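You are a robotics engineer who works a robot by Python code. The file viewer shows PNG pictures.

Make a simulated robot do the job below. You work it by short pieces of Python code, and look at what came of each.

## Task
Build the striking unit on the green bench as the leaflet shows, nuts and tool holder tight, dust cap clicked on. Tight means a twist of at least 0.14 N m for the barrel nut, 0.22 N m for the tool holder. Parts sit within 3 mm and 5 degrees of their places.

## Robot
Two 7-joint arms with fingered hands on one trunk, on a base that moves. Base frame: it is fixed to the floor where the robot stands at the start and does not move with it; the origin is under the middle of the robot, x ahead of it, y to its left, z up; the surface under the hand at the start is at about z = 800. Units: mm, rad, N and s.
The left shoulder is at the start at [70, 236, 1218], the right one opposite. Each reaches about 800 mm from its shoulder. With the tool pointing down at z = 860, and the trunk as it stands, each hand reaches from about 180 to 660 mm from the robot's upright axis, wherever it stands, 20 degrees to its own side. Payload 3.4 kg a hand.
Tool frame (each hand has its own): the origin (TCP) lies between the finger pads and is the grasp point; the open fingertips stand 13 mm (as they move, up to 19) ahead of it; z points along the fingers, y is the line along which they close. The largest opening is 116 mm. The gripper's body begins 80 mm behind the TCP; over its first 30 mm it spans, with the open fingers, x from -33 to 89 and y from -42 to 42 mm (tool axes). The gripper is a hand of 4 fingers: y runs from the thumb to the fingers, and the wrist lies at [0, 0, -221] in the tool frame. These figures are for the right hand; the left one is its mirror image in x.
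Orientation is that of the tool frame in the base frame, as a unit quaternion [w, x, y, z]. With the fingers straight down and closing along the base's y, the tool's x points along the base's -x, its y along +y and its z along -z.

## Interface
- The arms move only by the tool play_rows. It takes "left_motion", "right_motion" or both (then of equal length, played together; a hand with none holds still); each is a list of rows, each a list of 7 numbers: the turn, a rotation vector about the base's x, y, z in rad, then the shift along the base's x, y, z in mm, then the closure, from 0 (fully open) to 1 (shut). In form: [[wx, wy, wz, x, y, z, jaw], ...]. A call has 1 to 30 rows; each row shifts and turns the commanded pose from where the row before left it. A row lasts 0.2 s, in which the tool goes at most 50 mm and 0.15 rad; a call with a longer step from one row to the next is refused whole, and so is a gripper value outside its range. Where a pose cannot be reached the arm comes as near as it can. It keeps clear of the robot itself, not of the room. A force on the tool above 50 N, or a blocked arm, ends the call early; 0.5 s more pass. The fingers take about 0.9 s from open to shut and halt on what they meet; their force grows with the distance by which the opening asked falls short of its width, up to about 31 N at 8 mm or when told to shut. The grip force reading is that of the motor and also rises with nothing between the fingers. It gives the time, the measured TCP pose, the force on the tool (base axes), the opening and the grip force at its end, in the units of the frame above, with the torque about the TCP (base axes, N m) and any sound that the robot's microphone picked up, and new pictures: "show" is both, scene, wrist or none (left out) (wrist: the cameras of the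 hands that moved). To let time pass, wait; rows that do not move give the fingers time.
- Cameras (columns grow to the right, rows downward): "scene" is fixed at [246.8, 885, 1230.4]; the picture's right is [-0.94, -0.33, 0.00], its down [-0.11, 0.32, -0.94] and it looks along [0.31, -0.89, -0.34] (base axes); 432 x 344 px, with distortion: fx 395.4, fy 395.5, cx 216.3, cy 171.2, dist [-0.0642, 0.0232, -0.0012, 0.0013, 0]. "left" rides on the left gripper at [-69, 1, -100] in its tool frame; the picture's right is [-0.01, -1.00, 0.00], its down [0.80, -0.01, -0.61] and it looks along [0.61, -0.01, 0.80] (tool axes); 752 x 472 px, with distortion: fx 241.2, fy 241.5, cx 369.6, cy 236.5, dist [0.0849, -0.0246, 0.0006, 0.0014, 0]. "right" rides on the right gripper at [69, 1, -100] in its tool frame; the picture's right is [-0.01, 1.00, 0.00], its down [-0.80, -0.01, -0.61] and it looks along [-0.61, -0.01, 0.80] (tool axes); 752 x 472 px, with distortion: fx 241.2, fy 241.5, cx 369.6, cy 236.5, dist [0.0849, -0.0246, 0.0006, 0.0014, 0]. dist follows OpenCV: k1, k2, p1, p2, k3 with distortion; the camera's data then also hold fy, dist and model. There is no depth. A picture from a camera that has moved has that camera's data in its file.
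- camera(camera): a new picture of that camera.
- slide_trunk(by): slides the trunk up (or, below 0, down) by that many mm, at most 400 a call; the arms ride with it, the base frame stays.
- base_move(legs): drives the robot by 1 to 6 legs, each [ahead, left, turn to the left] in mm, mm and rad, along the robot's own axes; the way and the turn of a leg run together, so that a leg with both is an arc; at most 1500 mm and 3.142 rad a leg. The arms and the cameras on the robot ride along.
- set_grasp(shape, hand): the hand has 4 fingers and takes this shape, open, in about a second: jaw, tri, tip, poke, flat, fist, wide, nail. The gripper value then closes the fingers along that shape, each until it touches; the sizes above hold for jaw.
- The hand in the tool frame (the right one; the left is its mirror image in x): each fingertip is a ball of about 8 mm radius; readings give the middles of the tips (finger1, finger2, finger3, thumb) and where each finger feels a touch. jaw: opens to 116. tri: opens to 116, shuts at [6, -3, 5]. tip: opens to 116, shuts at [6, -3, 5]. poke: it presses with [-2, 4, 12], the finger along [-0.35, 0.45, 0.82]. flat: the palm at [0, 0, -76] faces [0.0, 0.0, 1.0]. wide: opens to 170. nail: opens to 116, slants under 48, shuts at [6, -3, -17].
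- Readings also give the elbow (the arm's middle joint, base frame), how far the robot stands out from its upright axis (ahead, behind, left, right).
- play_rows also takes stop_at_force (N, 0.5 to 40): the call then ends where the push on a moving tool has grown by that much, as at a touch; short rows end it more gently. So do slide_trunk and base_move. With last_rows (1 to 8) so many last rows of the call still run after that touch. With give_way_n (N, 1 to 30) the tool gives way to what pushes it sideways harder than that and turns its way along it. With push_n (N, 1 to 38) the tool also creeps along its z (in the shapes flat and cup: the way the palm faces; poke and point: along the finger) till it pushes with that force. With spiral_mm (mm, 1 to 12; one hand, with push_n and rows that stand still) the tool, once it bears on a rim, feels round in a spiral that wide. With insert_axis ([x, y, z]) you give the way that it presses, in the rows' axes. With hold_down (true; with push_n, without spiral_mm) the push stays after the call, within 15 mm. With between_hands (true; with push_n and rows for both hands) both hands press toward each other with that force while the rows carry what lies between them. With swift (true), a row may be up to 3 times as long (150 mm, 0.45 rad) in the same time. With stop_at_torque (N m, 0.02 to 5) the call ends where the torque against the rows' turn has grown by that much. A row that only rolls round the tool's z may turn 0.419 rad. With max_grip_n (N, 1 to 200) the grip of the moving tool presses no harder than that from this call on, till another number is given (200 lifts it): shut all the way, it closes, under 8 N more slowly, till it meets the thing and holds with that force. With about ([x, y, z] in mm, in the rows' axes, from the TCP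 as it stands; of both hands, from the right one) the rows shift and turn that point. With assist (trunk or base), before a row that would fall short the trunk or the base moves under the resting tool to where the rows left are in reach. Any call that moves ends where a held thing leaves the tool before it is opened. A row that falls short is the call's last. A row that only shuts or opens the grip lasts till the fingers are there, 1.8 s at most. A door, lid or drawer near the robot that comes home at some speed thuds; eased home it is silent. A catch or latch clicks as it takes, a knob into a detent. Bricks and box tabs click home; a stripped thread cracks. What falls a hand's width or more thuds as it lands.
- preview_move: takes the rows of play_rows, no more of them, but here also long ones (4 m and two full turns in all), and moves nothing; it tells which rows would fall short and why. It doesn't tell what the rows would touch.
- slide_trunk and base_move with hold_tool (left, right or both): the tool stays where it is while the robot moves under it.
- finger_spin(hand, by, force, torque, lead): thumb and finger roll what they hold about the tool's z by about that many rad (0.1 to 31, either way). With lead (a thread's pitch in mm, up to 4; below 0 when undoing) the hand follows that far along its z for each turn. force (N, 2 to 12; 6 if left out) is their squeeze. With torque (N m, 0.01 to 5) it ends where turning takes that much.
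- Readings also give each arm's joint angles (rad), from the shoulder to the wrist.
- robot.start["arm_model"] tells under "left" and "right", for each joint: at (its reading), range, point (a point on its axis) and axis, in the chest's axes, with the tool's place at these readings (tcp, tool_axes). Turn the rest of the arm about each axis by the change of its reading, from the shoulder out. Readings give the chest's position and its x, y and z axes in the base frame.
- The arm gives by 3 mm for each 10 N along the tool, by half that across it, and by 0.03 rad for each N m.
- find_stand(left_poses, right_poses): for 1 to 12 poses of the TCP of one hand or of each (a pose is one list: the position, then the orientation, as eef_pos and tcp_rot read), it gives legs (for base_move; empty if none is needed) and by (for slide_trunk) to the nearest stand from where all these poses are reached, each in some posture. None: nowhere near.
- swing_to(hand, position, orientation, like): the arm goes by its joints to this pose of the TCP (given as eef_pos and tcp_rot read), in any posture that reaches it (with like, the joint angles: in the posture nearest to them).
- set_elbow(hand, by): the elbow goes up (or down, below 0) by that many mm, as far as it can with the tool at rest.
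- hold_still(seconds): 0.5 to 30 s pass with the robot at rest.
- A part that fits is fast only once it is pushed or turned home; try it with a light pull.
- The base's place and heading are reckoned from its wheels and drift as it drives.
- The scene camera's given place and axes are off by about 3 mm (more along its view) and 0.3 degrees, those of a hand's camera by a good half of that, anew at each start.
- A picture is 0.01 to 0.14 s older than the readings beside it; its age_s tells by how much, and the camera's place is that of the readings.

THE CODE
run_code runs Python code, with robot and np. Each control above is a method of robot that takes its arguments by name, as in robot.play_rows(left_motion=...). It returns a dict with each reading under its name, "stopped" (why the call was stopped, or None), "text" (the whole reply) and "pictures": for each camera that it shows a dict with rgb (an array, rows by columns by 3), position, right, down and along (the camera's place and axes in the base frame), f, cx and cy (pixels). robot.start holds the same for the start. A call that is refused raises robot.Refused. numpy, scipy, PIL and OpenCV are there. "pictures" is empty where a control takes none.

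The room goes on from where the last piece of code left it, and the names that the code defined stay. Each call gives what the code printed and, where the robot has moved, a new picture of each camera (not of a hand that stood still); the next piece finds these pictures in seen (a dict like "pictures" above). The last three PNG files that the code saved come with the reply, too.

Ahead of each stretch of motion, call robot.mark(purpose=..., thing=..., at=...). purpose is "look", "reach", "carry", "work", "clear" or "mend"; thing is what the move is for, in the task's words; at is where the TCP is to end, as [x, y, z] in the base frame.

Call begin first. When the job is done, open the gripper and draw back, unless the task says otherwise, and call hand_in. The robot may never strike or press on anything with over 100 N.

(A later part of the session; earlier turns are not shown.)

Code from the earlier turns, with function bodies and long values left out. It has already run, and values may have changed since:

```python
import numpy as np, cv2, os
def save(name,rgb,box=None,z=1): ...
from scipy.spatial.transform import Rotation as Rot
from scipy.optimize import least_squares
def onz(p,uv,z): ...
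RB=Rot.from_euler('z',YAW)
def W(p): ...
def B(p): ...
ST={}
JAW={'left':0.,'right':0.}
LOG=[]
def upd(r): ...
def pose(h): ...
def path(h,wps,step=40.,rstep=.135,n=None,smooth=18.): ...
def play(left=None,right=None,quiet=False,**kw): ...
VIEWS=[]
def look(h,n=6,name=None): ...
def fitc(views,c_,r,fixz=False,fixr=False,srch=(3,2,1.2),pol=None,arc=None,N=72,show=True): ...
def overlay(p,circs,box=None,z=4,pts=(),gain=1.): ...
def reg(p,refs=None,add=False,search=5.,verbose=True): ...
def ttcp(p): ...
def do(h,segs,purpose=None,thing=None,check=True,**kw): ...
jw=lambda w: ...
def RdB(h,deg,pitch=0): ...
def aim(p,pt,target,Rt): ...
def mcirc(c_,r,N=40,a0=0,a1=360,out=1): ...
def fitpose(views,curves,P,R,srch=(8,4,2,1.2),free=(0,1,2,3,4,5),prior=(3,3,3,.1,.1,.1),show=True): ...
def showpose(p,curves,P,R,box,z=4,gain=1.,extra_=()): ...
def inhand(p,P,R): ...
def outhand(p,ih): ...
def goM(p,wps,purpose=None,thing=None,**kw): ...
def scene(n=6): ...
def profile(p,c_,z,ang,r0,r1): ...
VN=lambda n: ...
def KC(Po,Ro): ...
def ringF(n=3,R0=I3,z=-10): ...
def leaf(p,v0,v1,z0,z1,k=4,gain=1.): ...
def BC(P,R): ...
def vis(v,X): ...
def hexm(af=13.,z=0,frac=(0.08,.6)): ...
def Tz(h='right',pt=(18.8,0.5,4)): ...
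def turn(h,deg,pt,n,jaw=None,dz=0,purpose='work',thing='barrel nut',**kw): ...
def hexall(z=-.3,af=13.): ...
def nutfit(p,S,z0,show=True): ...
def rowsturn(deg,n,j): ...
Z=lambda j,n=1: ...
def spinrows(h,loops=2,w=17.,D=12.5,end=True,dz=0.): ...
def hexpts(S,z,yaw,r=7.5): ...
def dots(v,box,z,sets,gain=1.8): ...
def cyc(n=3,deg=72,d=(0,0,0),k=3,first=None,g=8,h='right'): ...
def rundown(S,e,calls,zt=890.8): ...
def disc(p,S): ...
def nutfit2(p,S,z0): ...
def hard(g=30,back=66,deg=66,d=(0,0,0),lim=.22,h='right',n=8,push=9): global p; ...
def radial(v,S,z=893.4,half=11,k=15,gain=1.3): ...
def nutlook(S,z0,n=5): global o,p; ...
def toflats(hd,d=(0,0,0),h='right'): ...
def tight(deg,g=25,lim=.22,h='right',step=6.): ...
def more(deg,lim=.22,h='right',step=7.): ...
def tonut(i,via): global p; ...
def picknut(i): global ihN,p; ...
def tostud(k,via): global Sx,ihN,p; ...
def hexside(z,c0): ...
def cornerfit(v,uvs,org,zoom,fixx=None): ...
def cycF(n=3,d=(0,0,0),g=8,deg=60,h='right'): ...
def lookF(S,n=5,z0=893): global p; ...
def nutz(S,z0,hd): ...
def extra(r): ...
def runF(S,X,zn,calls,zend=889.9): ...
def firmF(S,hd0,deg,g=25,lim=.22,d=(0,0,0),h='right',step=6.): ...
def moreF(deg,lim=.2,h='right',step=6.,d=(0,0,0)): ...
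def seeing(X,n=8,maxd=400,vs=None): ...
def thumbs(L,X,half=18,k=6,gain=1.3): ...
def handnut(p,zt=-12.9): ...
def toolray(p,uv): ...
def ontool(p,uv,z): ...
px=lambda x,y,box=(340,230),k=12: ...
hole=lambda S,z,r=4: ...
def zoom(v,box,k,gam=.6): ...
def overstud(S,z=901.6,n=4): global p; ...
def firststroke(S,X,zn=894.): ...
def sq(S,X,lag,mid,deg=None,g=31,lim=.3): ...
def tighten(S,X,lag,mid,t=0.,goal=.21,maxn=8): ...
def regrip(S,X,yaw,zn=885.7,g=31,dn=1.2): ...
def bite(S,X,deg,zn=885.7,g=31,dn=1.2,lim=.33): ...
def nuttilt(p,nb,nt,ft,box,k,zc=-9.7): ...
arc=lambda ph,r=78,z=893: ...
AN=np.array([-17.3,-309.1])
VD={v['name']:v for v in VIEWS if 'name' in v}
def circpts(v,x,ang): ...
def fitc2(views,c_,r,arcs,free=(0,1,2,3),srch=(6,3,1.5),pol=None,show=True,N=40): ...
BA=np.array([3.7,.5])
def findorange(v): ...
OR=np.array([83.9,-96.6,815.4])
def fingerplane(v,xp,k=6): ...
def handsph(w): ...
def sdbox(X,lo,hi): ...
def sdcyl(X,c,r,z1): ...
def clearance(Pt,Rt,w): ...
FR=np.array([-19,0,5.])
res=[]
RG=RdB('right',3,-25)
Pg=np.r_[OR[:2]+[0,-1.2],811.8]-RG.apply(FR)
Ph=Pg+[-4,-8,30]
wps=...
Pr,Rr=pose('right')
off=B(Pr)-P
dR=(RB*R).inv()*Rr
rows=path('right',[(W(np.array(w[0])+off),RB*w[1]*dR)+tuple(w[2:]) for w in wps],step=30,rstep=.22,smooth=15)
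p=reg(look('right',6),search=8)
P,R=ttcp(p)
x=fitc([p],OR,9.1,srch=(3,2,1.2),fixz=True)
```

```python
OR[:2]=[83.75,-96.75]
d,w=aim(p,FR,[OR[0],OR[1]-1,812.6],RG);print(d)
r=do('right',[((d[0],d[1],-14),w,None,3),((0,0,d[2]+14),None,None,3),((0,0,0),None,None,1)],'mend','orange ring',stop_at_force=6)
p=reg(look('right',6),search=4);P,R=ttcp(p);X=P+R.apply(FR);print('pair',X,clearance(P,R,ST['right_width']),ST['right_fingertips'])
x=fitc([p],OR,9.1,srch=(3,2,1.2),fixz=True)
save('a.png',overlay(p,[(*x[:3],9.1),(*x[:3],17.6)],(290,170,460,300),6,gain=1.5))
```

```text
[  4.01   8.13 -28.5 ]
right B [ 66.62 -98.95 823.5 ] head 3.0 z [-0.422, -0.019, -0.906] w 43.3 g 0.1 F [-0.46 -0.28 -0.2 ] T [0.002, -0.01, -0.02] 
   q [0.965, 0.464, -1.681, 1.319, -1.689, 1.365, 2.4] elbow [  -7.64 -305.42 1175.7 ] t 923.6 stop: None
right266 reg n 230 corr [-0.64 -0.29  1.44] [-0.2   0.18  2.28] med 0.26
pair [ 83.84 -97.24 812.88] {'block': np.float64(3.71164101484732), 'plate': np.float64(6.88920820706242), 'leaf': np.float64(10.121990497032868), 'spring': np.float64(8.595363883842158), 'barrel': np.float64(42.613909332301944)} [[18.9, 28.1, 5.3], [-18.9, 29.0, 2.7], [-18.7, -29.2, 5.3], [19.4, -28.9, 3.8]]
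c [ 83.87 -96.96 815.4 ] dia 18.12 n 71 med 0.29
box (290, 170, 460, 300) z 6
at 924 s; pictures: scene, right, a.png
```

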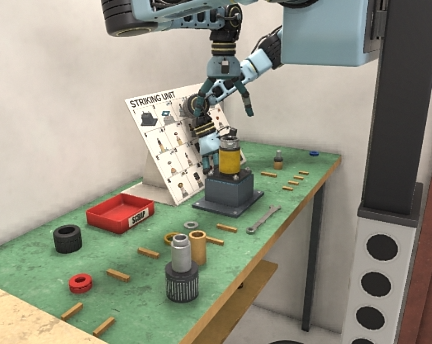

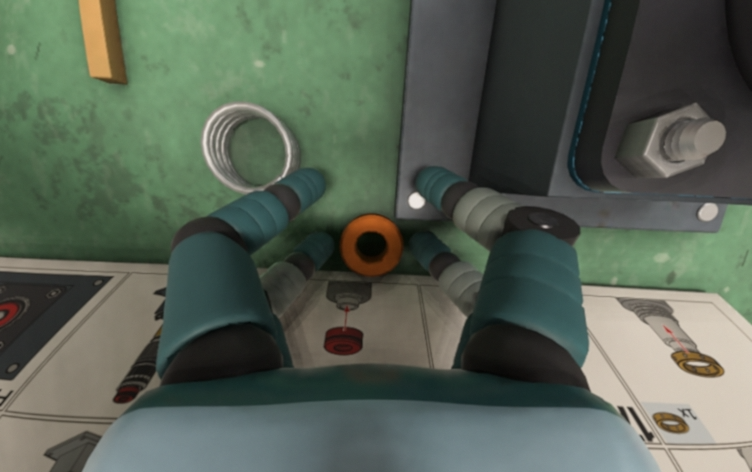

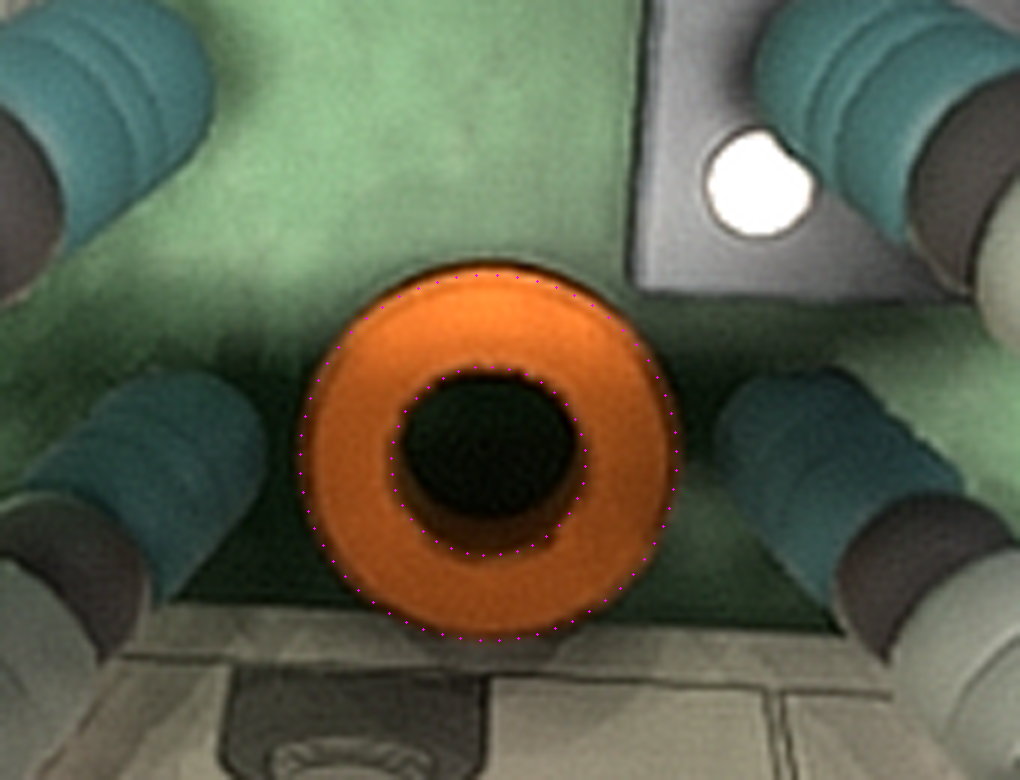

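```python
r=do('right',[((0,.2,-2.0),None,None,1),((0,0,0),None,None,1)],'mend','orange ring')
r=play(right=Z(1.,3),max_grip_n=6);print(ST['right_fingertips'])
r=do('right',[((-2,-2,12),None,None,3),((0,0,0),None,None,1)],'mend','orange ring');print(ST['right_fingertips'])
p=reg(look('right',6),search=4);P,R=ttcp(p)
RING=[(mcirc((0,0,0),9.1),None),(mcirc((0,0,0),17.4,a0=-55,a1=55),None)]
Pn,Rn=fitpose([p],RING,P+R.apply(FR)+[0,0,4.2],Rot.identity(),srch=(3,2,1.2),free=(0,1,3,4));print('in hand',inhand(p,Pn,Rn)[0],'pair',P+R.apply(FR))
save('a.png',showpose(p,RING,Pn,Rn,(290,170,460,300),6,gain=1.5))
```

```text
right B [ 66.83 -99.63 821.7 ] head 3.0 z [-0.422, -0.017, -0.906] w 43.3 g 0.0 F [0.36 0.26 0.7 ] T [-0.043, 0.013, 0.0] 
   q [0.963, 0.464, -1.681, 1.314, -1.689, 1.363, 2.396] elbow [  -3.39 -304.12 1175.3 ] t 924.1 stop: None
  > right_touch: [-, -, [-23.1, -31.7, 13.8], -]
right B [ 66.94 -99.71 821.6 ] head 3.0 z [-0.42, -0.019, -0.907] w 10.7 g 5.6 F [ 0.13 -0.18  0.7 ] T [-0.023, 0.017, 0.01] 
   q [0.963, 0.464, -1.681, 1.314, -1.691, 1.363, 2.396] elbow [  -3.39 -304.12 1175.3 ] t 929.6 stop: None
  > right_touch: [-, [-18.4, 18.9, 3.8], [-17.9, -16.9, 6.1], -]
[[19.2, 4.6, 3.7], [-18.9, 24.6, 4.1], [-19.0, -22.2, 4.7], [18.5, -6.8, 4.4]]
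right B [  64.45 -100.62  834.1 ] head 3.0 z [-0.42, -0.017, -0.907] w 10.7 g 5.9 F [0.  0.  0.9] T [-0.035, -0.036, -0.05] 
   q [0.981, 0.496, -1.677, 1.374, -1.688, 1.379, 2.423] elbow [  -6.15 -309.03 1181.3 ] t 930.8 stop: None
  > right_touch: [-, [-19.0, 19.0, 4.1], [-17.9, -15.2, 4.8], -]
[[19.2, 4.6, 3.7], [-18.9, 24.6, 4.1], [-19.0, -22.2, 4.7], [18.5, -6.8, 4.4]]
right267 reg n 269 corr [-0.95 -0.21  1.34] [-1.72 -1.15 -0.59] med 0.26
pose [ 81.71 -97.88 827.52] rot deg [-1.44 -4.75  0.06] n 81 med 0.30
in hand [-17.02   1.51   1.3 ] pair [ 82.03 -99.35 823.32]
box (290, 170, 460, 300) z 6
at 931 s; pictures: scene, right, a.png
```

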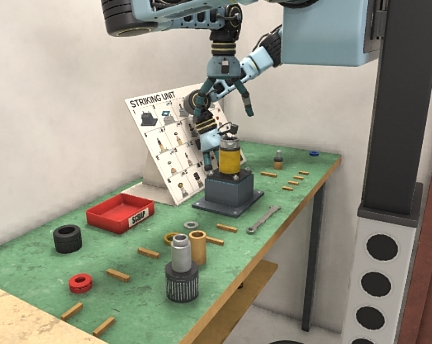

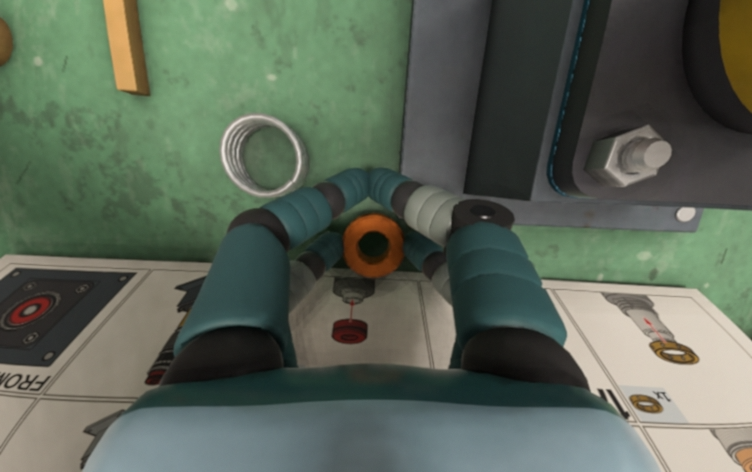

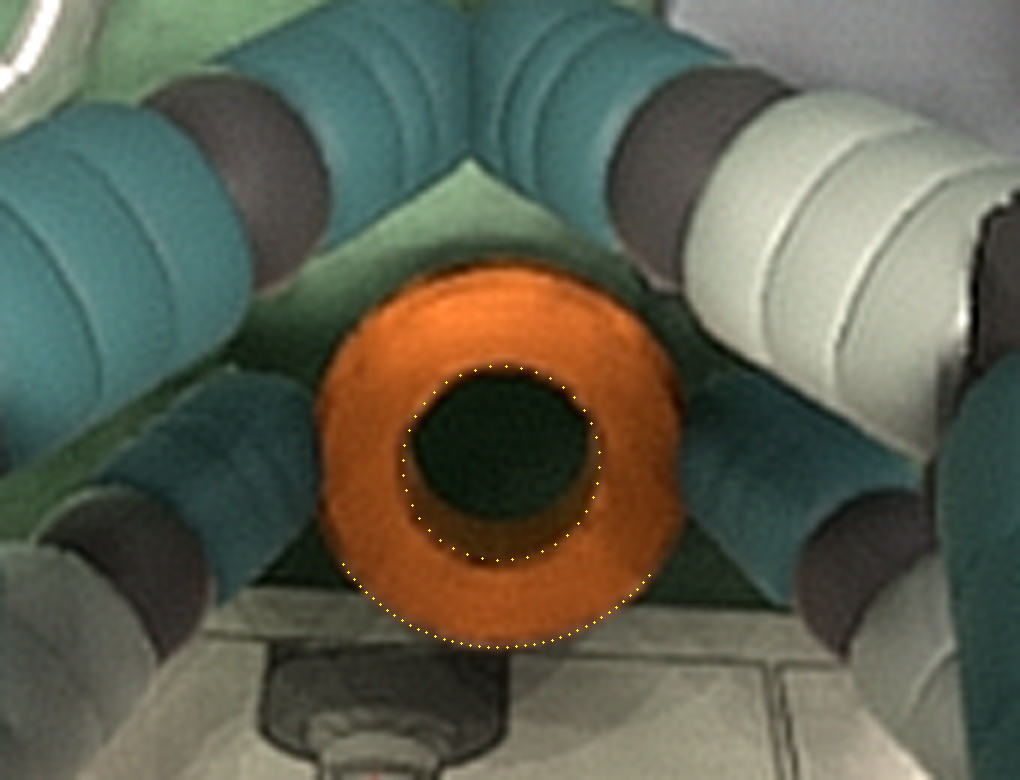

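```python
def rowsM(p,wps,**pk):
    h=p['hand'];P,R=ttcp(p);Pr,Rr=pose(h);off=B(Pr)-P;dR=(RB*R).inv()*Rr
    return path(h,[(W(np.array(w[0],float)+off),None if w[1] is None else RB*w[1]*dR)+tuple(w[2:]) for w in wps],**pk)
def pad(a,b):
    n=max(len(a),len(b));return a+[[0]*6+[a[-1][6]]]*(n-len(a)),b+[[0]*6+[b[-1][6]]]*(n-len(b))
ih=inhand(p,Pn,Rot.identity());pl=reg(look('left',4),search=4,verbose=False)
WS=fitc([VD['L25'],VD['left54'],VD['L6'],VD['L7'],VD['right244']],[17,169.5,805.5],8.6,srch=(2,1.5,1));WS2=fitc([VD['L25'],VD['left54'],VD['L6'],VD['L7']],WS[:3],17,srch=(2,1.5,1),arc=(0,80))
for hd in (3,40,80,120):
    Rt=RdB('right',hd,-25);Ph=np.r_[BA,1002]-Rt.apply(ih[0])
    rr=rowsM(p,[(P+[-5,-8,60],None),([40,-75,990],RdB('right',3+.6*(hd-3),-25)),(Ph+[0,-25,6],Rt),(Ph,Rt)],step=24,smooth=14)
    print(hd,len(rr),robot.preview_move(right_motion=rr)['text'][:300])
```

```text
c [ 16.79 170.15 806.12] dia 17.42 n 347 med 0.30
c [ 16.95 170.47 806.52] dia 34.32 n 288 med 0.10
3 13 right hand would fall short: row 10, 11, 12, 13 (row 10: the arm would meet the other arm; short by 7.0 mm and 0.0 rad; the last pose is in reach with the trunk moved by -350.0 mm; with assist the robot looks for a place from which the rows are in reach)
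right fingertips at the last pose, as now ben
40 12 right hand would fall short: row 9, 10, 11, 12 (row 9: the arm would meet the other arm; short by 21.0 mm and 0.087 rad; the last pose is in reach with the trunk moved by -350.0 mm; with assist the robot looks for a place from which the rows are in reach)
right fingertips at the last pose, as now be
80 15 right hand would fall short: row 8, 9, 10, 11, 12, 13, 14, 15 (row 8: the arm would meet the other arm; short by 6.0 mm and 0.052 rad; the last pose is in reach with the trunk moved by -350.0 mm; with assist the robot looks for a place from which the rows are in reach)
right fingertips at the last p
120 20 right hand would fall short: row 9, 10, 11, 12, 13, 14, 15, 16, 17, 18, 19, 20 (row 9: the arm would meet the other arm; short by 10.0 mm and 0.122 rad; the last pose is in reach with the trunk moved by -350.0 mm; with assist the robot looks for a place from which the rows are in reach)
right finger
at 935 s; pictures: scene
```

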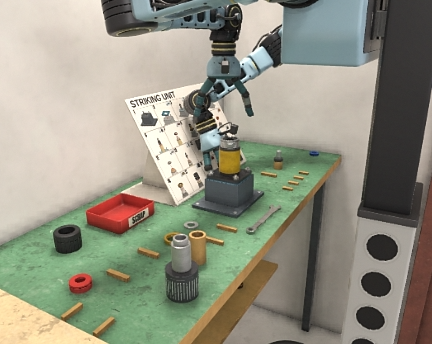

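```python
WA=np.array([16.9,170.3,806.2]);NLn=np.array([-19.2,0,-9.]);RW=RdB('left',-60,3)
Pw=np.r_[WA[:2],803+36]-RW.apply(NLn);print(Pw)
rl=rowsM(pl,[([30,110,1035],None,jw(90)),(Pw+[0,0,45],RW,jw(60)),(Pw+[0,0,22],RW)],step=42,smooth=25)
for hd in (3,40,80):
    Rt=RdB('right',hd,-25);Ph=np.r_[BA,1002]-Rt.apply(ih[0])
    rr=rowsM(p,[(P+[-5,-8,60],None),([45,-85,985],RdB('right',3+.6*(hd-3),-25)),(Ph+[4,-25,6],Rt),(Ph,Rt)],step=22,smooth=14)
    a,b=pad(rl,rr);t=robot.preview_move(left_motion=a,right_motion=b)['text'];print(hd,len(a),t[:260])
    if 'every row' in t: break
if 'every row' in t:
    robot.mark(purpose='mend',thing='orange ring',at=W(Ph).tolist())
    r=play(left=a,right=b)
    p=reg(look('right',6),search=8);P,R=ttcp(p);print(ST['right_fingertips'])
    Pn,Rn=fitpose([p],RING[:1],*outhand(p,ih),srch=(4,2,1.2),free=(0,1));print('in hand',inhand(p,Pn,Rn)[0],'off',BA-Pn[:2])
    save('a.png',overlay(p,[(*BA,975.8,22.3),(*BA,975.8,19.3),(*Pn,9.1),(*(Pn-[0,0,12.4]),9.1)],(290,160,460,310),6,gain=1.4))
```

```text
[ 26.72 153.29 831.02]
3 14 every row is in reach
left fingertips at the last pose, as now bent (base frame): [[516.0, 106.0, 847.0], [530.0, 70.0, 848.0], [653.0, 118.0, 849.0], [640.0, 153.0, 848.0]]
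right fingertips at the last pose, as now bent (base frame): [[505.0, -28.0, 1013.0], 
left B [ 24.23 152.41 852.5 ] head -59.8 z [0.028, -0.04, -0.999] w 59.7 g 0.0 F [ 0.28 -0.46  0.1 ] T [0.017, 0.023, 0.03] 
   q [1.077, 0.733, -1.934, 2.011, -2.285, 1.117, 2.037] elbow [ -27.51  429.71 1213.9 ] t 941.5 stop: None
right B [ -13.03   -0.89 1008.5 ] head 3.0 z [-0.422, -0.024, -0.906] w 10.7 g 5.9 F [-0.41 -0.57  0.4 ] T [0.059, 0.01, 0.0] 
   q [1.176, 0.438, -1.555, 1.918, -1.529, 1.611, 3.007] elbow [  23.38 -296.16 1226.8 ] t 941.5 stop: None
  > right_touch: [-, [-19.2, 19.3, 3.7], [-17.6, -15.0, 5.2], -]
right269 reg n 1070 corr [-0.6  -0.05  1.04] [-0.94  0.27 -0.05] med 0.2
[[19.2, 4.6, 3.7], [-18.9, 24.6, 4.1], [-19.0, -22.2, 4.7], [18.5, -6.8, 4.4]]
pose [   4.37    2.41 1000.8 ] rot deg [-0.31  0.16  0.01] n 38 med 0.29
in hand [-17.22   1.6    1.2 ] off [-0.67 -1.91]
box (290, 160, 460, 310) z 6
at 942 s; pictures: scene, right, left, a.png
```

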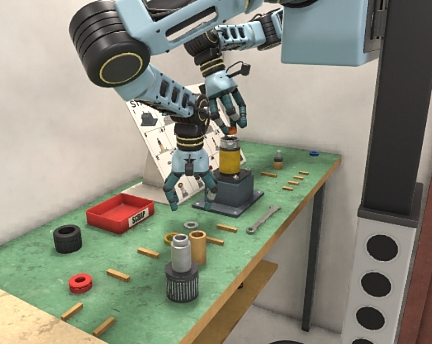

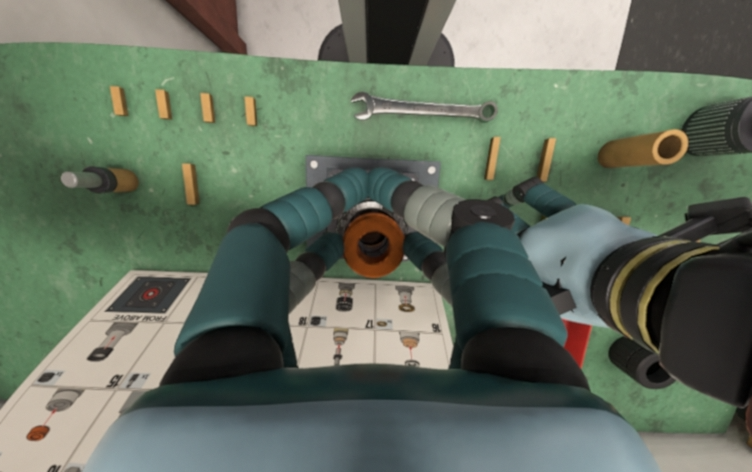

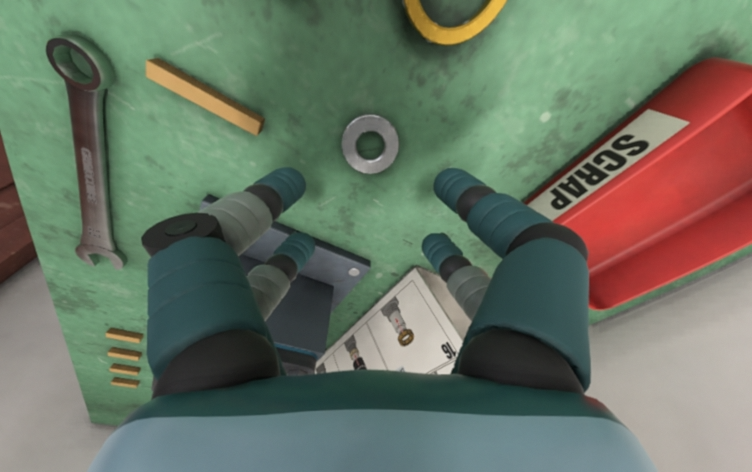

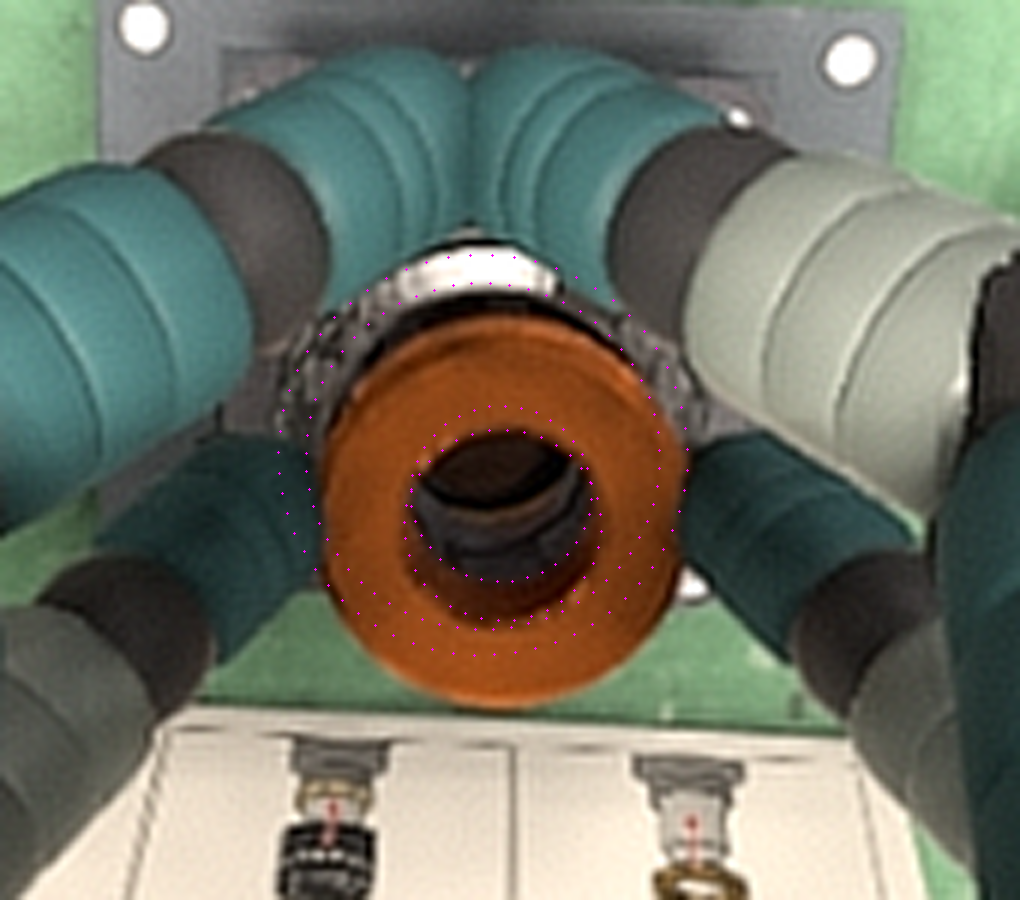

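```python
ih=inhand(p,Pn,Rot.identity())
d,w=aim(p,ih[0],np.r_[BA,990.3],RdB('right',6,-25));print(d)
r=do('right',[(d,w,None,4),((0,0,0),None,None,1)],'mend','orange ring')
p=reg(look('right',6),search=4);P,R=ttcp(p)
Pn,Rn=fitpose([p],RING[:1],outhand(p,ih)[0],Rot.identity(),srch=(3,2,1.2),free=(0,1));print('in hand',inhand(p,Pn,Rn)[0],'off',BA-Pn[:2])
save('a.png',overlay(p,[(*BA,975.8,22.3),(*BA,975.8,19.3),(*BA,972.6,10.2),(*Pn,9.1)],(290,160,460,310),6,gain=1.6))
```

```text
[ -0.52  -2.72 -10.5 ]
right B [-13.69  -3.02 999.1 ] head 6.1 z [-0.421, -0.045, -0.906] w 10.7 g 6.0 F [-0.05 -0.31  0.3 ] T [-0.011, 0.008, 0.0] 
   q [1.168, 0.428, -1.576, 1.897, -1.546, 1.614, 2.946] elbow [  23.74 -293.97 1221.6 ] t 945.2 stop: None
  > right_touch: [-, [-19.7, 19.0, 3.9], [-17.8, -16.6, 4.9], -]
right270 reg n 1258 corr [ 1.58 -0.01  0.17] [-1.97 -1.68  0.01] med 0.21
pose [  4.14  -0.05 990.4 ] rot deg [0. 0. 0.] n 40 med 0.26
in hand [-17.19   1.5    1.22] off [-0.44  0.55]
box (290, 160, 460, 310) z 6
at 946 s; pictures: scene, right, a.png
```

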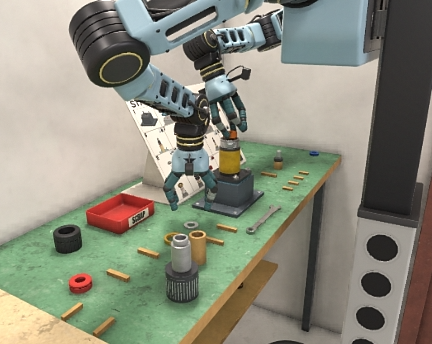

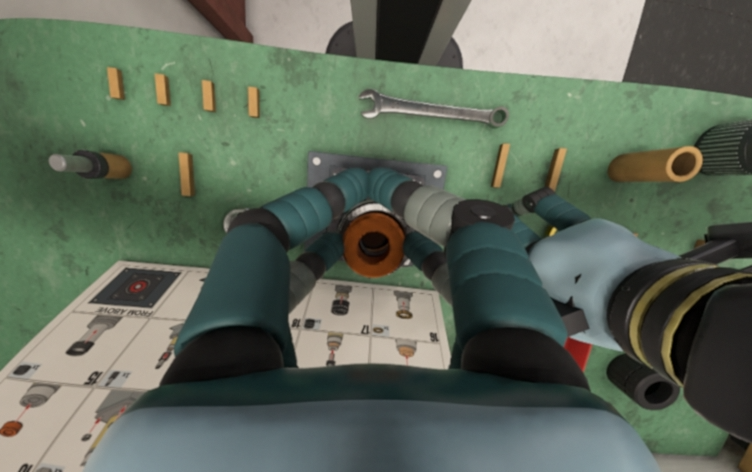

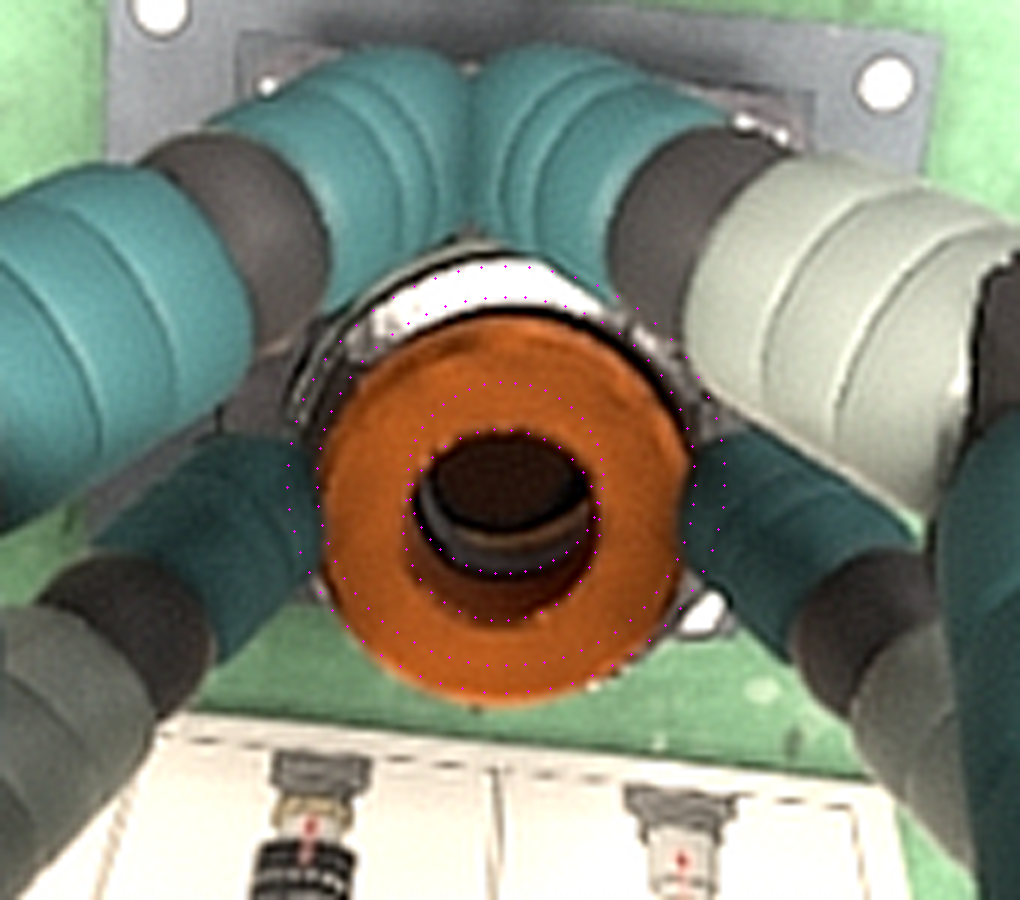

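```python
r=do('right',[((-.4,.5,-3.0),None,None,2),((0,0,0),None,None,2)],'mend','orange ring')
p=reg(look('right',4),search=3,verbose=False)
Pn,Rn=fitpose([p],RING[:1],outhand(p,ih)[0],Rot.identity(),srch=(3,2,1.2),free=(0,1));print('off',BA-Pn[:2])
if np.abs(BA-Pn[:2]).max()<1.0:
    r=play(right=Z(jw(44),3))
    p=reg(look('right',6),search=3,verbose=False)
    x=fitc([p],np.r_[BA,985.2],9.1,srch=(3,2,1.2),fixz=True)
save('a.png',overlay(p,[(*BA,975.8,22.3),(*BA,985.2,17.6),(*BA,985.2,9.1)],(290,160,460,310),6,gain=1.6))
```

```text
right B [-14.83  -4.12 994.8 ] head 6.1 z [-0.421, -0.045, -0.906] w 10.7 g 6.5 F [-0.92  0.05  0.3 ] T [0.0, 0.0, 0.01] 
   q [1.162, 0.428, -1.581, 1.897, -1.553, 1.607, 2.944] elbow [  26.09 -291.57 1223.9 ] t 948.9 stop: None
  > right_touch: [-, [-19.4, 19.3, 3.8], [-17.4, -16.1, 5.3], -]
pose [  2.8   -0.04 987.26] rot deg [0. 0. 0.] n 40 med 0.29
off [0.9  0.54]
right B [-14.74  -4.1  994.9 ] head 6.1 z [-0.42, -0.044, -0.907] w 43.6 g 0.1 F [-0.84  0.17  0.  ] T [-0.016, 0.038, 0.02] 
   q [1.162, 0.428, -1.581, 1.897, -1.553, 1.607, 2.946] elbow [  26.09 -291.57 1223.9 ] t 952.5 stop: None
c [  3.79   0.28 985.2 ] dia 18.68 n 72 med 0.28
box (290, 160, 460, 310) z 6
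at 953 s; pictures: scene, right, a.png
```

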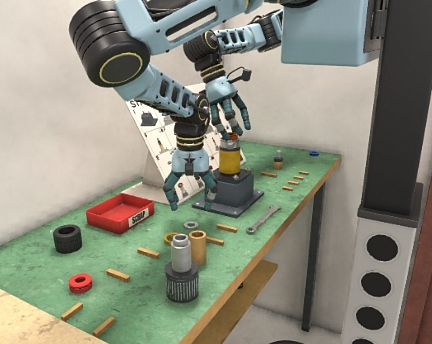

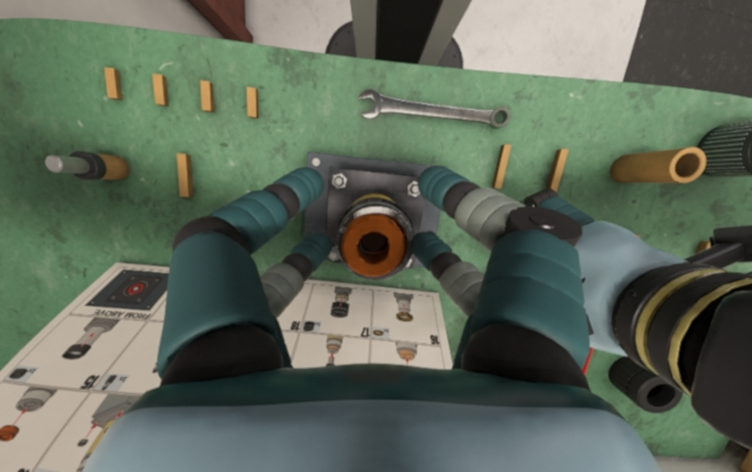

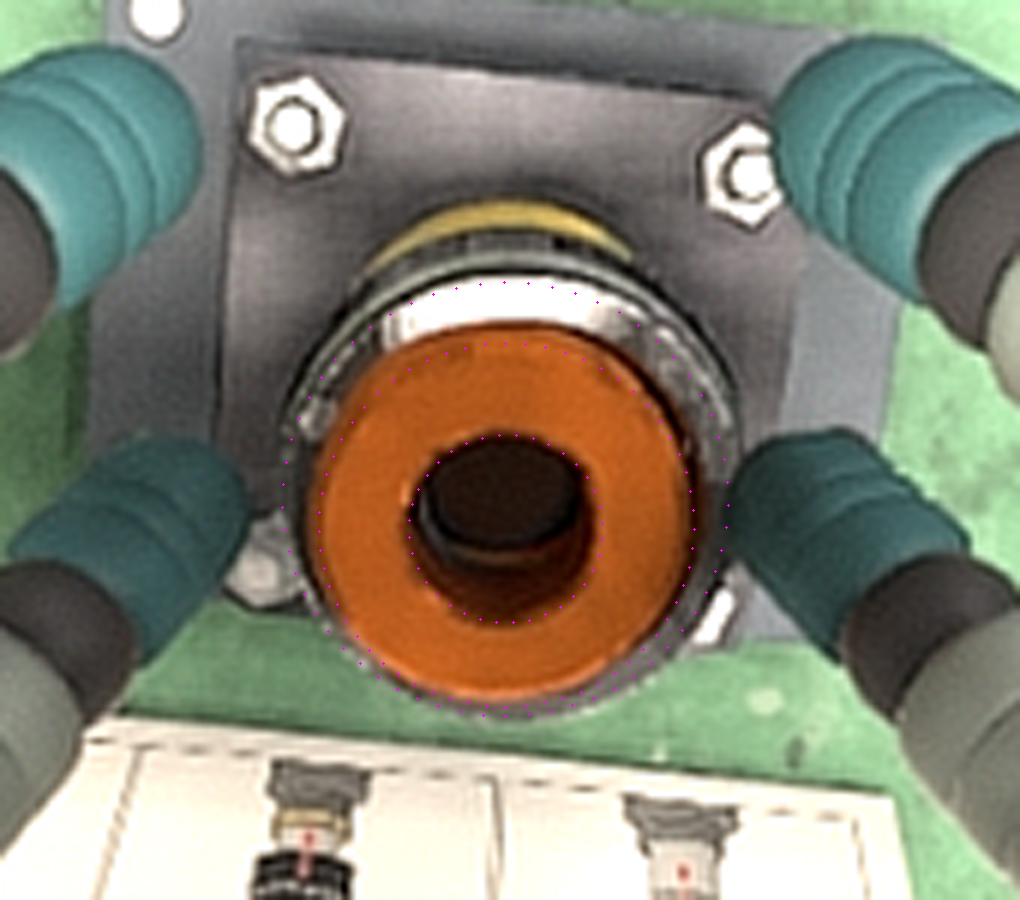

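```python
a,b=VIEWS[-2],VIEWS[-1];print(a['name'],b['name'],B(a['position']),B(b['position']))
for v in (VIEWS[-3],a,b):
    x=fitc([v],np.r_[BA,987],9.1,srch=(2,1.2,1.),fixz=True,pol=None);x=fitc([v],np.r_[BA,987],17.6,srch=(2,1.2,1.),fixz=True,arc=(0,50))
    x=fitc2([v],np.r_[BA,987],18,[[(-50,50),(130,230)]],free=(0,1,3),srch=(2,1.2))
save('a.png',np.hstack([zoom(a,(330,195,420,290),6,.7),zoom(b,(330,195,420,290),6,.7)]))
s=scene(8);save('s.png',s['rgb'],box=(210,115,255,165),z=18)
```

```text
right271 right272 [ -30.86   -4.81 1116.86] [ -30.89   -4.79 1116.92]
c [  5.03   0.09 987.  ] dia 18.68 n 65 med 0.25
c [  1.03   0.4  987.  ] dia 42.39 n 67 med 0.20
c [  3.78  -0.22 987.  ] dia 37.27 n 73 med 0.29
c [  2.81   0.05 987.  ] dia 18.06 n 66 med 0.22
c [  1.74  -0.67 987.  ] dia 38.03 n 72 med 0.20
c [  3.45   0.6  987.  ] dia 36.99 n 63 med 0.24
c [  3.32   0.21 987.  ] dia 18.43 n 71 med 0.29
c [  2.38   2.13 987.  ] dia 37.93 n 66 med 0.24
c [  3.22   1.08 987.  ] dia 37.30 n 71 med 0.27
at 953 s; pictures: a.png, s.png
```

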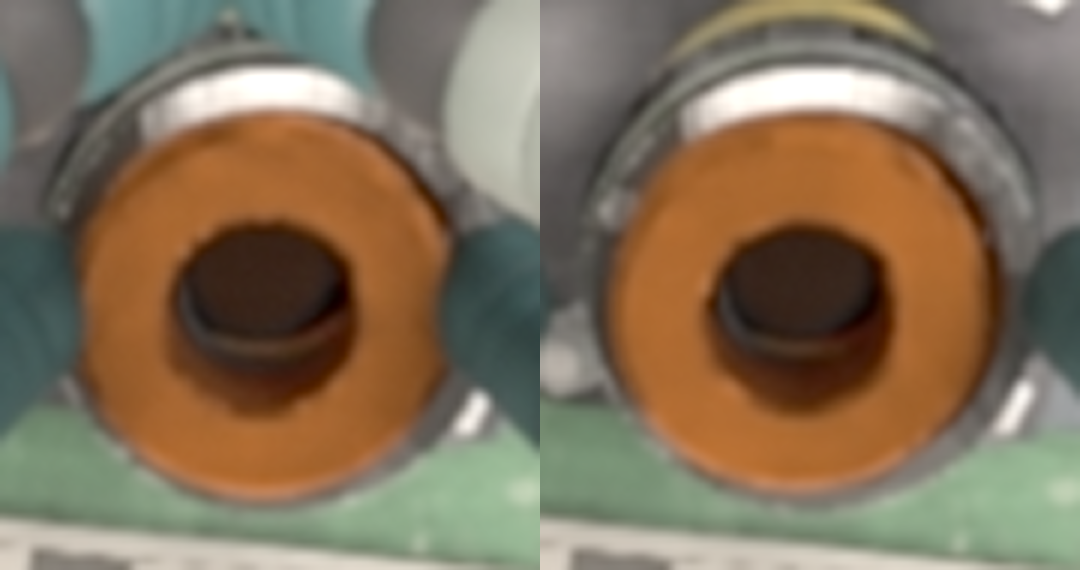

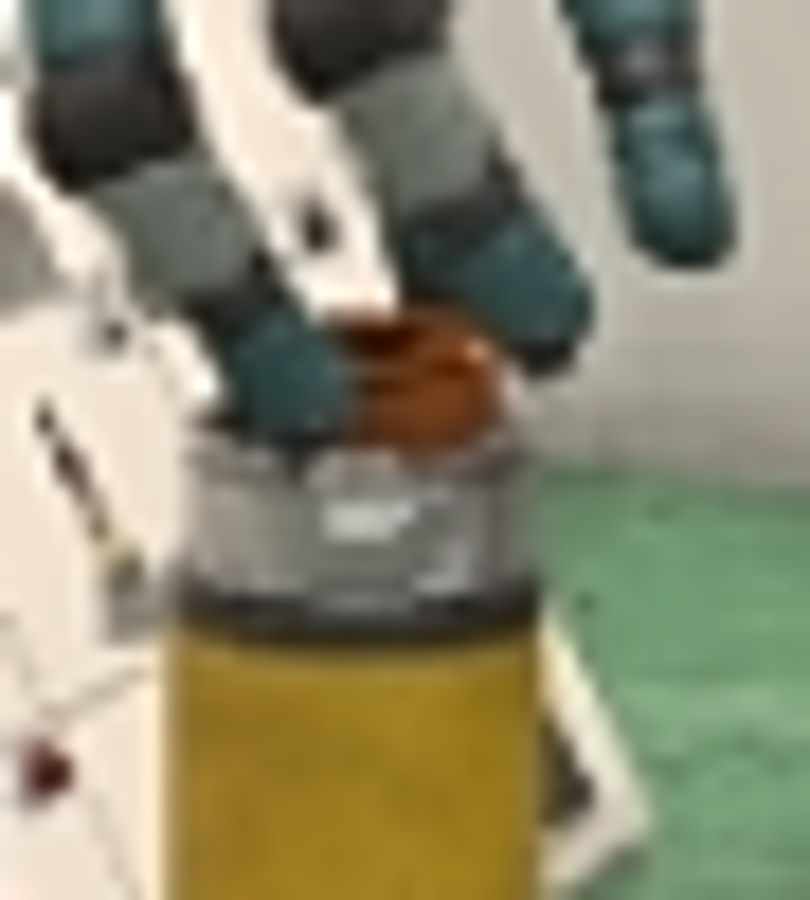

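```python
vs=[VD[n] for n in('right150','right110','right119','right117','right131','right108')]
save('a.png',np.hstack([VD['right150']['rgb'][:330,:330].astype(np.uint8),VD['right110']['rgb'][:330,422:].astype(np.uint8)]),z=1.8)
full=[[(0,360)]]*len(vs)
for r0,z0 in((10.2,973),(18.5,973.5),(19.3,975.8),(22.2,975.8)):
    x=fitc2(vs,(3.7,.5,z0),r0,full,srch=(5,3,2),N=90)
    save('b%d.png'%r0,np.hstack([overlay(VD['right150'],[tuple(x)],(0,0,330,330),1.8),overlay(VD['right110'],[tuple(x)],(422,0,752,330),1.8)])) if r0<19 else None
```

```text
c [  4.02  -0.14 973.  ] dia 20.70 n 300 med 0.49
box (0, 0, 330, 330) z 1.8
box (422, 0, 752, 330) z 1.8
c [  3.66   0.4  973.97] dia 36.50 n 216 med 0.75
box (0, 0, 330, 330) z 1.8
box (422, 0, 752, 330) z 1.8
c [  3.62   0.14 975.83] dia 38.06 n 206 med 0.87
c [  3.67   0.3  975.76] dia 44.29 n 236 med 0.79
at 953 s; pictures: a.png, b10.png, b18.png
```

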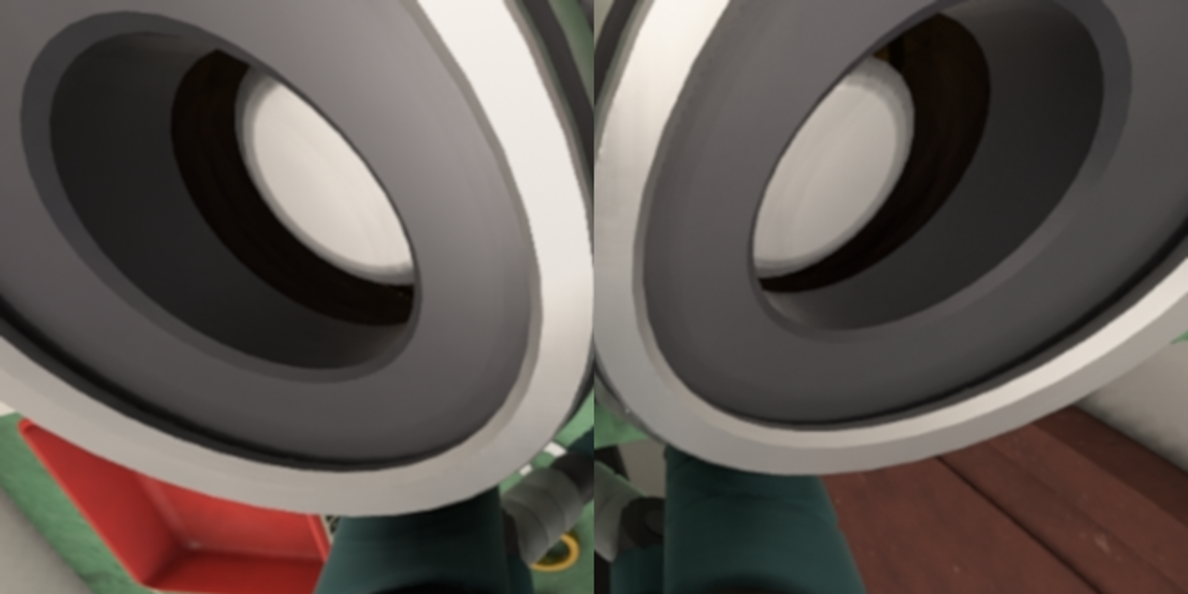

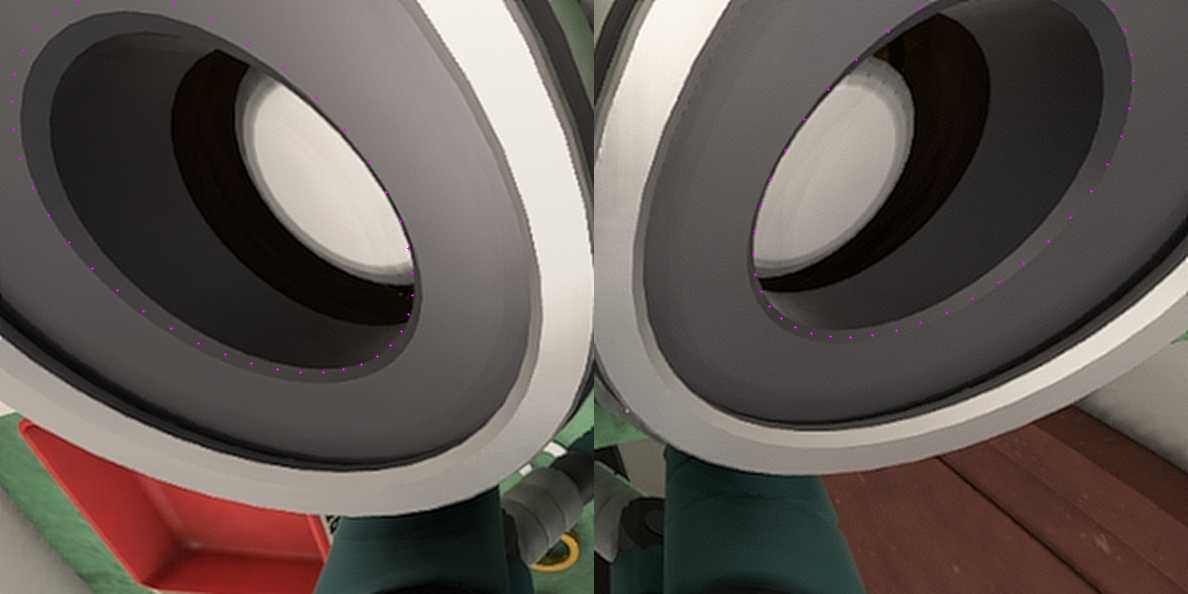

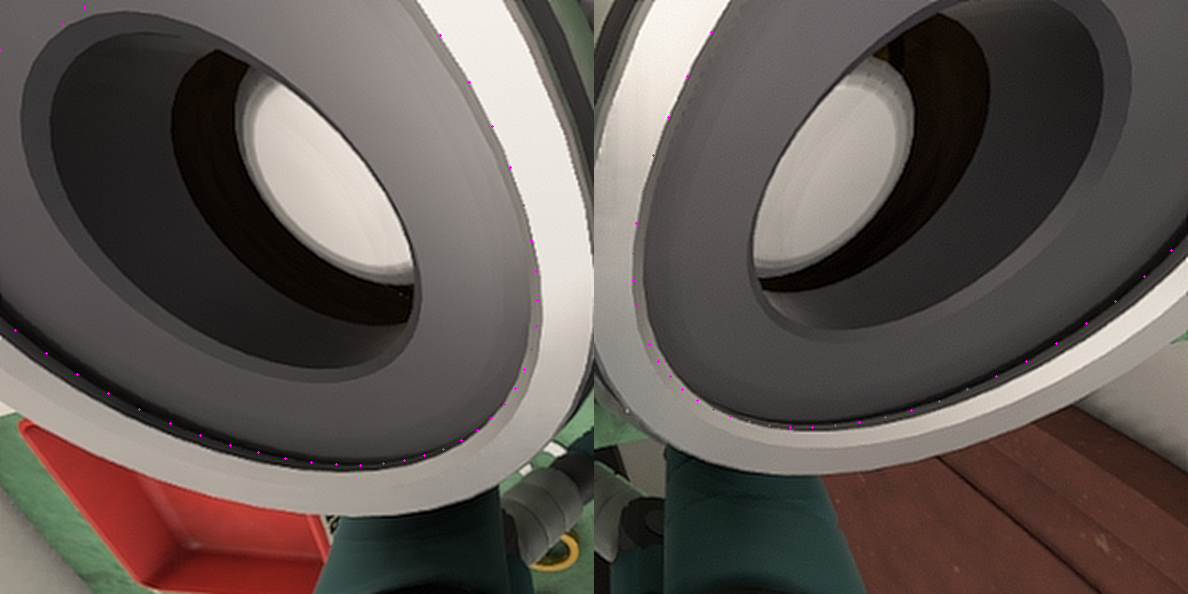

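```python
def fitpts(obs,x0):
    def f(x):
        out=[]
        for v,U in obs:
            X=B(onz(v,np.array(U,float),x[2]));out.append(np.hypot(X[:,0]-x[0],X[:,1]-x[1])-x[3])
        return np.concatenate(out)
    rr=least_squares(f,x0);print(rr.x.round(2),'rms %.2f'%rr.fun.std());return rr.x
q1=lambda L:[((a+.5)/1.8-.5,(b+.5)/1.8-.5) for a,b in L];q2=lambda L:[((a-594+.5)/1.8-.5+422,(b+.5)/1.8-.5) for a,b in L]
fitpts([(VD['right150'],q1([(125,11),(60,33),(21,115),(50,220),(120,297),(200,352),(300,382),(380,370),(415,330),(421,290)])),(VD['right110'],q2([(1131,80),(1118,150),(1075,222),(1000,290),(920,330),(850,343),(790,328),(760,290),(1110,15)]))],[3.7,.5,974,10])
fitpts([(VD['right150'],q1([(420,0),(470,85),(510,165),(538,260),(540,330),(520,395),(470,450),(400,480),(330,487),(230,468),(120,420),(20,350)])),(VD['right110'],q2([(735,0),(680,90),(645,180),(633,280),(650,360),(700,415),(800,443),(900,428),(1000,390),(1100,330),(1188,255)]))],[3.7,.5,976,19])
```

```text
[  3.42   0.25 973.64  10.2 ] rms 0.21
[  3.17   0.98 975.22  18.36] rms 0.32
at 953 s; pictures: none, as the robot has not moved
```

```python
p=VIEWS[-1] if VIEWS[-1]['hand']=='right' else reg(look('right',4),search=3,verbose=False)
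P,R=ttcp(p);RA=RdB('right',60,0);NR=np.array([19,0,5.]);Ph=np.r_[AN,882]-RA.apply(NR)
r=goM(p,[(P+[0,-3,24],None),([-8,-90,1005],RdB('right',25,-16)),([-5,-210,940],RdB('right',48,-5),jw(32)),(Ph,RA)],'reach','anvil',pk=dict(step=38,smooth=12))
p=reg(look('right',5),search=7);print(ttcp(p)[0])
robot.mark(purpose='reach',thing='washer',at=W(np.r_[WA[:2],803]-RW.apply(NLn)).tolist())
upd(robot.set_grasp(shape='nail',hand='left'));JAW['left']=0
pl=reg(look('left',5),search=7);x=fitc([pl],WA,8.7,srch=(2,1.5,1),fixz=True);x2=fitc([pl],WA,17,srch=(2,1.5,1),fixz=True,arc=(0,90));print(ttcp(pl)[0],ST['left_fingertips'])
```

```text
right B [ -11.11 -295.85  889.1 ] head 60.1 z [0.002, 0.001, -1.0] w 33.0 g 0.1 F [-0.15 -0.33  0.1 ] T [-0.005, -0.031, 0.0] 
   q [1.023, 1.48, -1.848, 2.215, -2.187, 0.977, 1.461] elbow [-171.92 -476.88 1294.4 ] t 956.0 stop: None
right273 reg n 435 corr [ 3.13  0.22 -0.12] [ 0.96  0.94 -0.57] med 0.27
[  -7.26 -292.73  888.94]
left274 reg n 590 corr [ 1.72 -0.56  0.98] [ 0.1   0.72 -0.04] med 0.33
c [ 16.49 170.17 806.2 ] dia 17.16 n 72 med 0.11
c [ 16.71 169.79 806.2 ] dia 33.49 n 72 med 0.10
[ 26.27 150.53 854.86] [[-18.7, 63.2, 6.8], [18.8, 62.8, 5.9], [19.7, -63.2, 6.6], [-18.9, -65.1, 5.6]]
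at 957 s; pictures: scene, right, left
```

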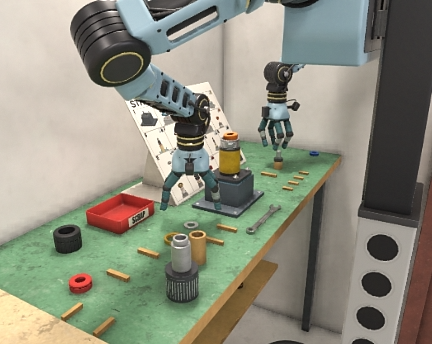

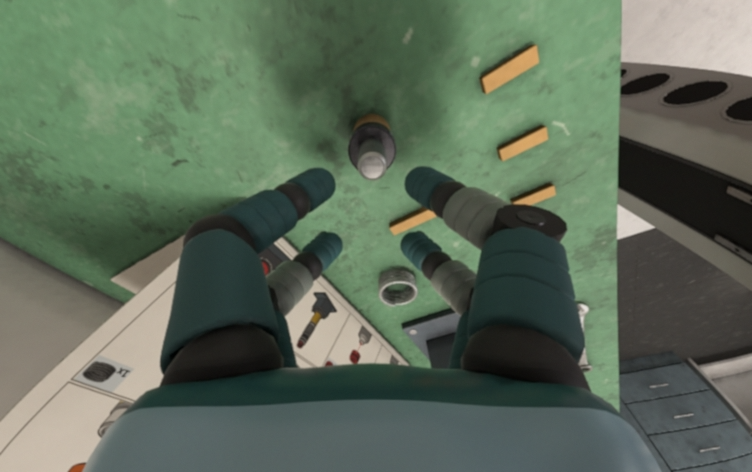

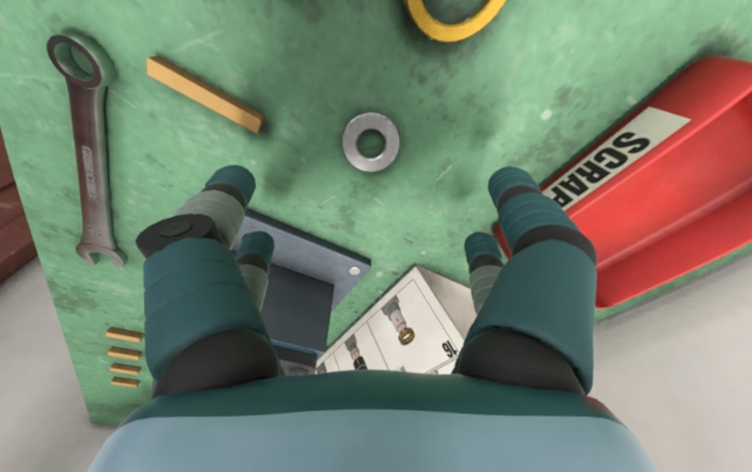

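```python
import re
for i,t in enumerate(LOG):
    if not t: continue
    for h in('left','right'):
        if h+'_shape: nail' in t:
            g=lambda k:(re.search(h+'_'+k+r': (.*)',t) or [0,None])[1]
            w=float(g('width'))
            if i<75 and (i==0 or g('eef_pos')!=prevp): print(i,h,w,g('grasp_force'),g('eef_pos'),g('wrist_force'),g('fingertips'),g('touch'))
            prevp=g('eef_pos')
```

```text
Traceback (most recent call last):
  File "code270", line 8, in <module>
    if i<75 and (i==0 or g('eef_pos')!=prevp): print(i,h,w,g('grasp_force'),g('eef_pos'),g('wrist_force'),g('fingertips'),g('touch'))
                                       ^^^^^
NameError: name 'prevp' is not defined
at 957 s; pictures: none, as the robot has not moved
```

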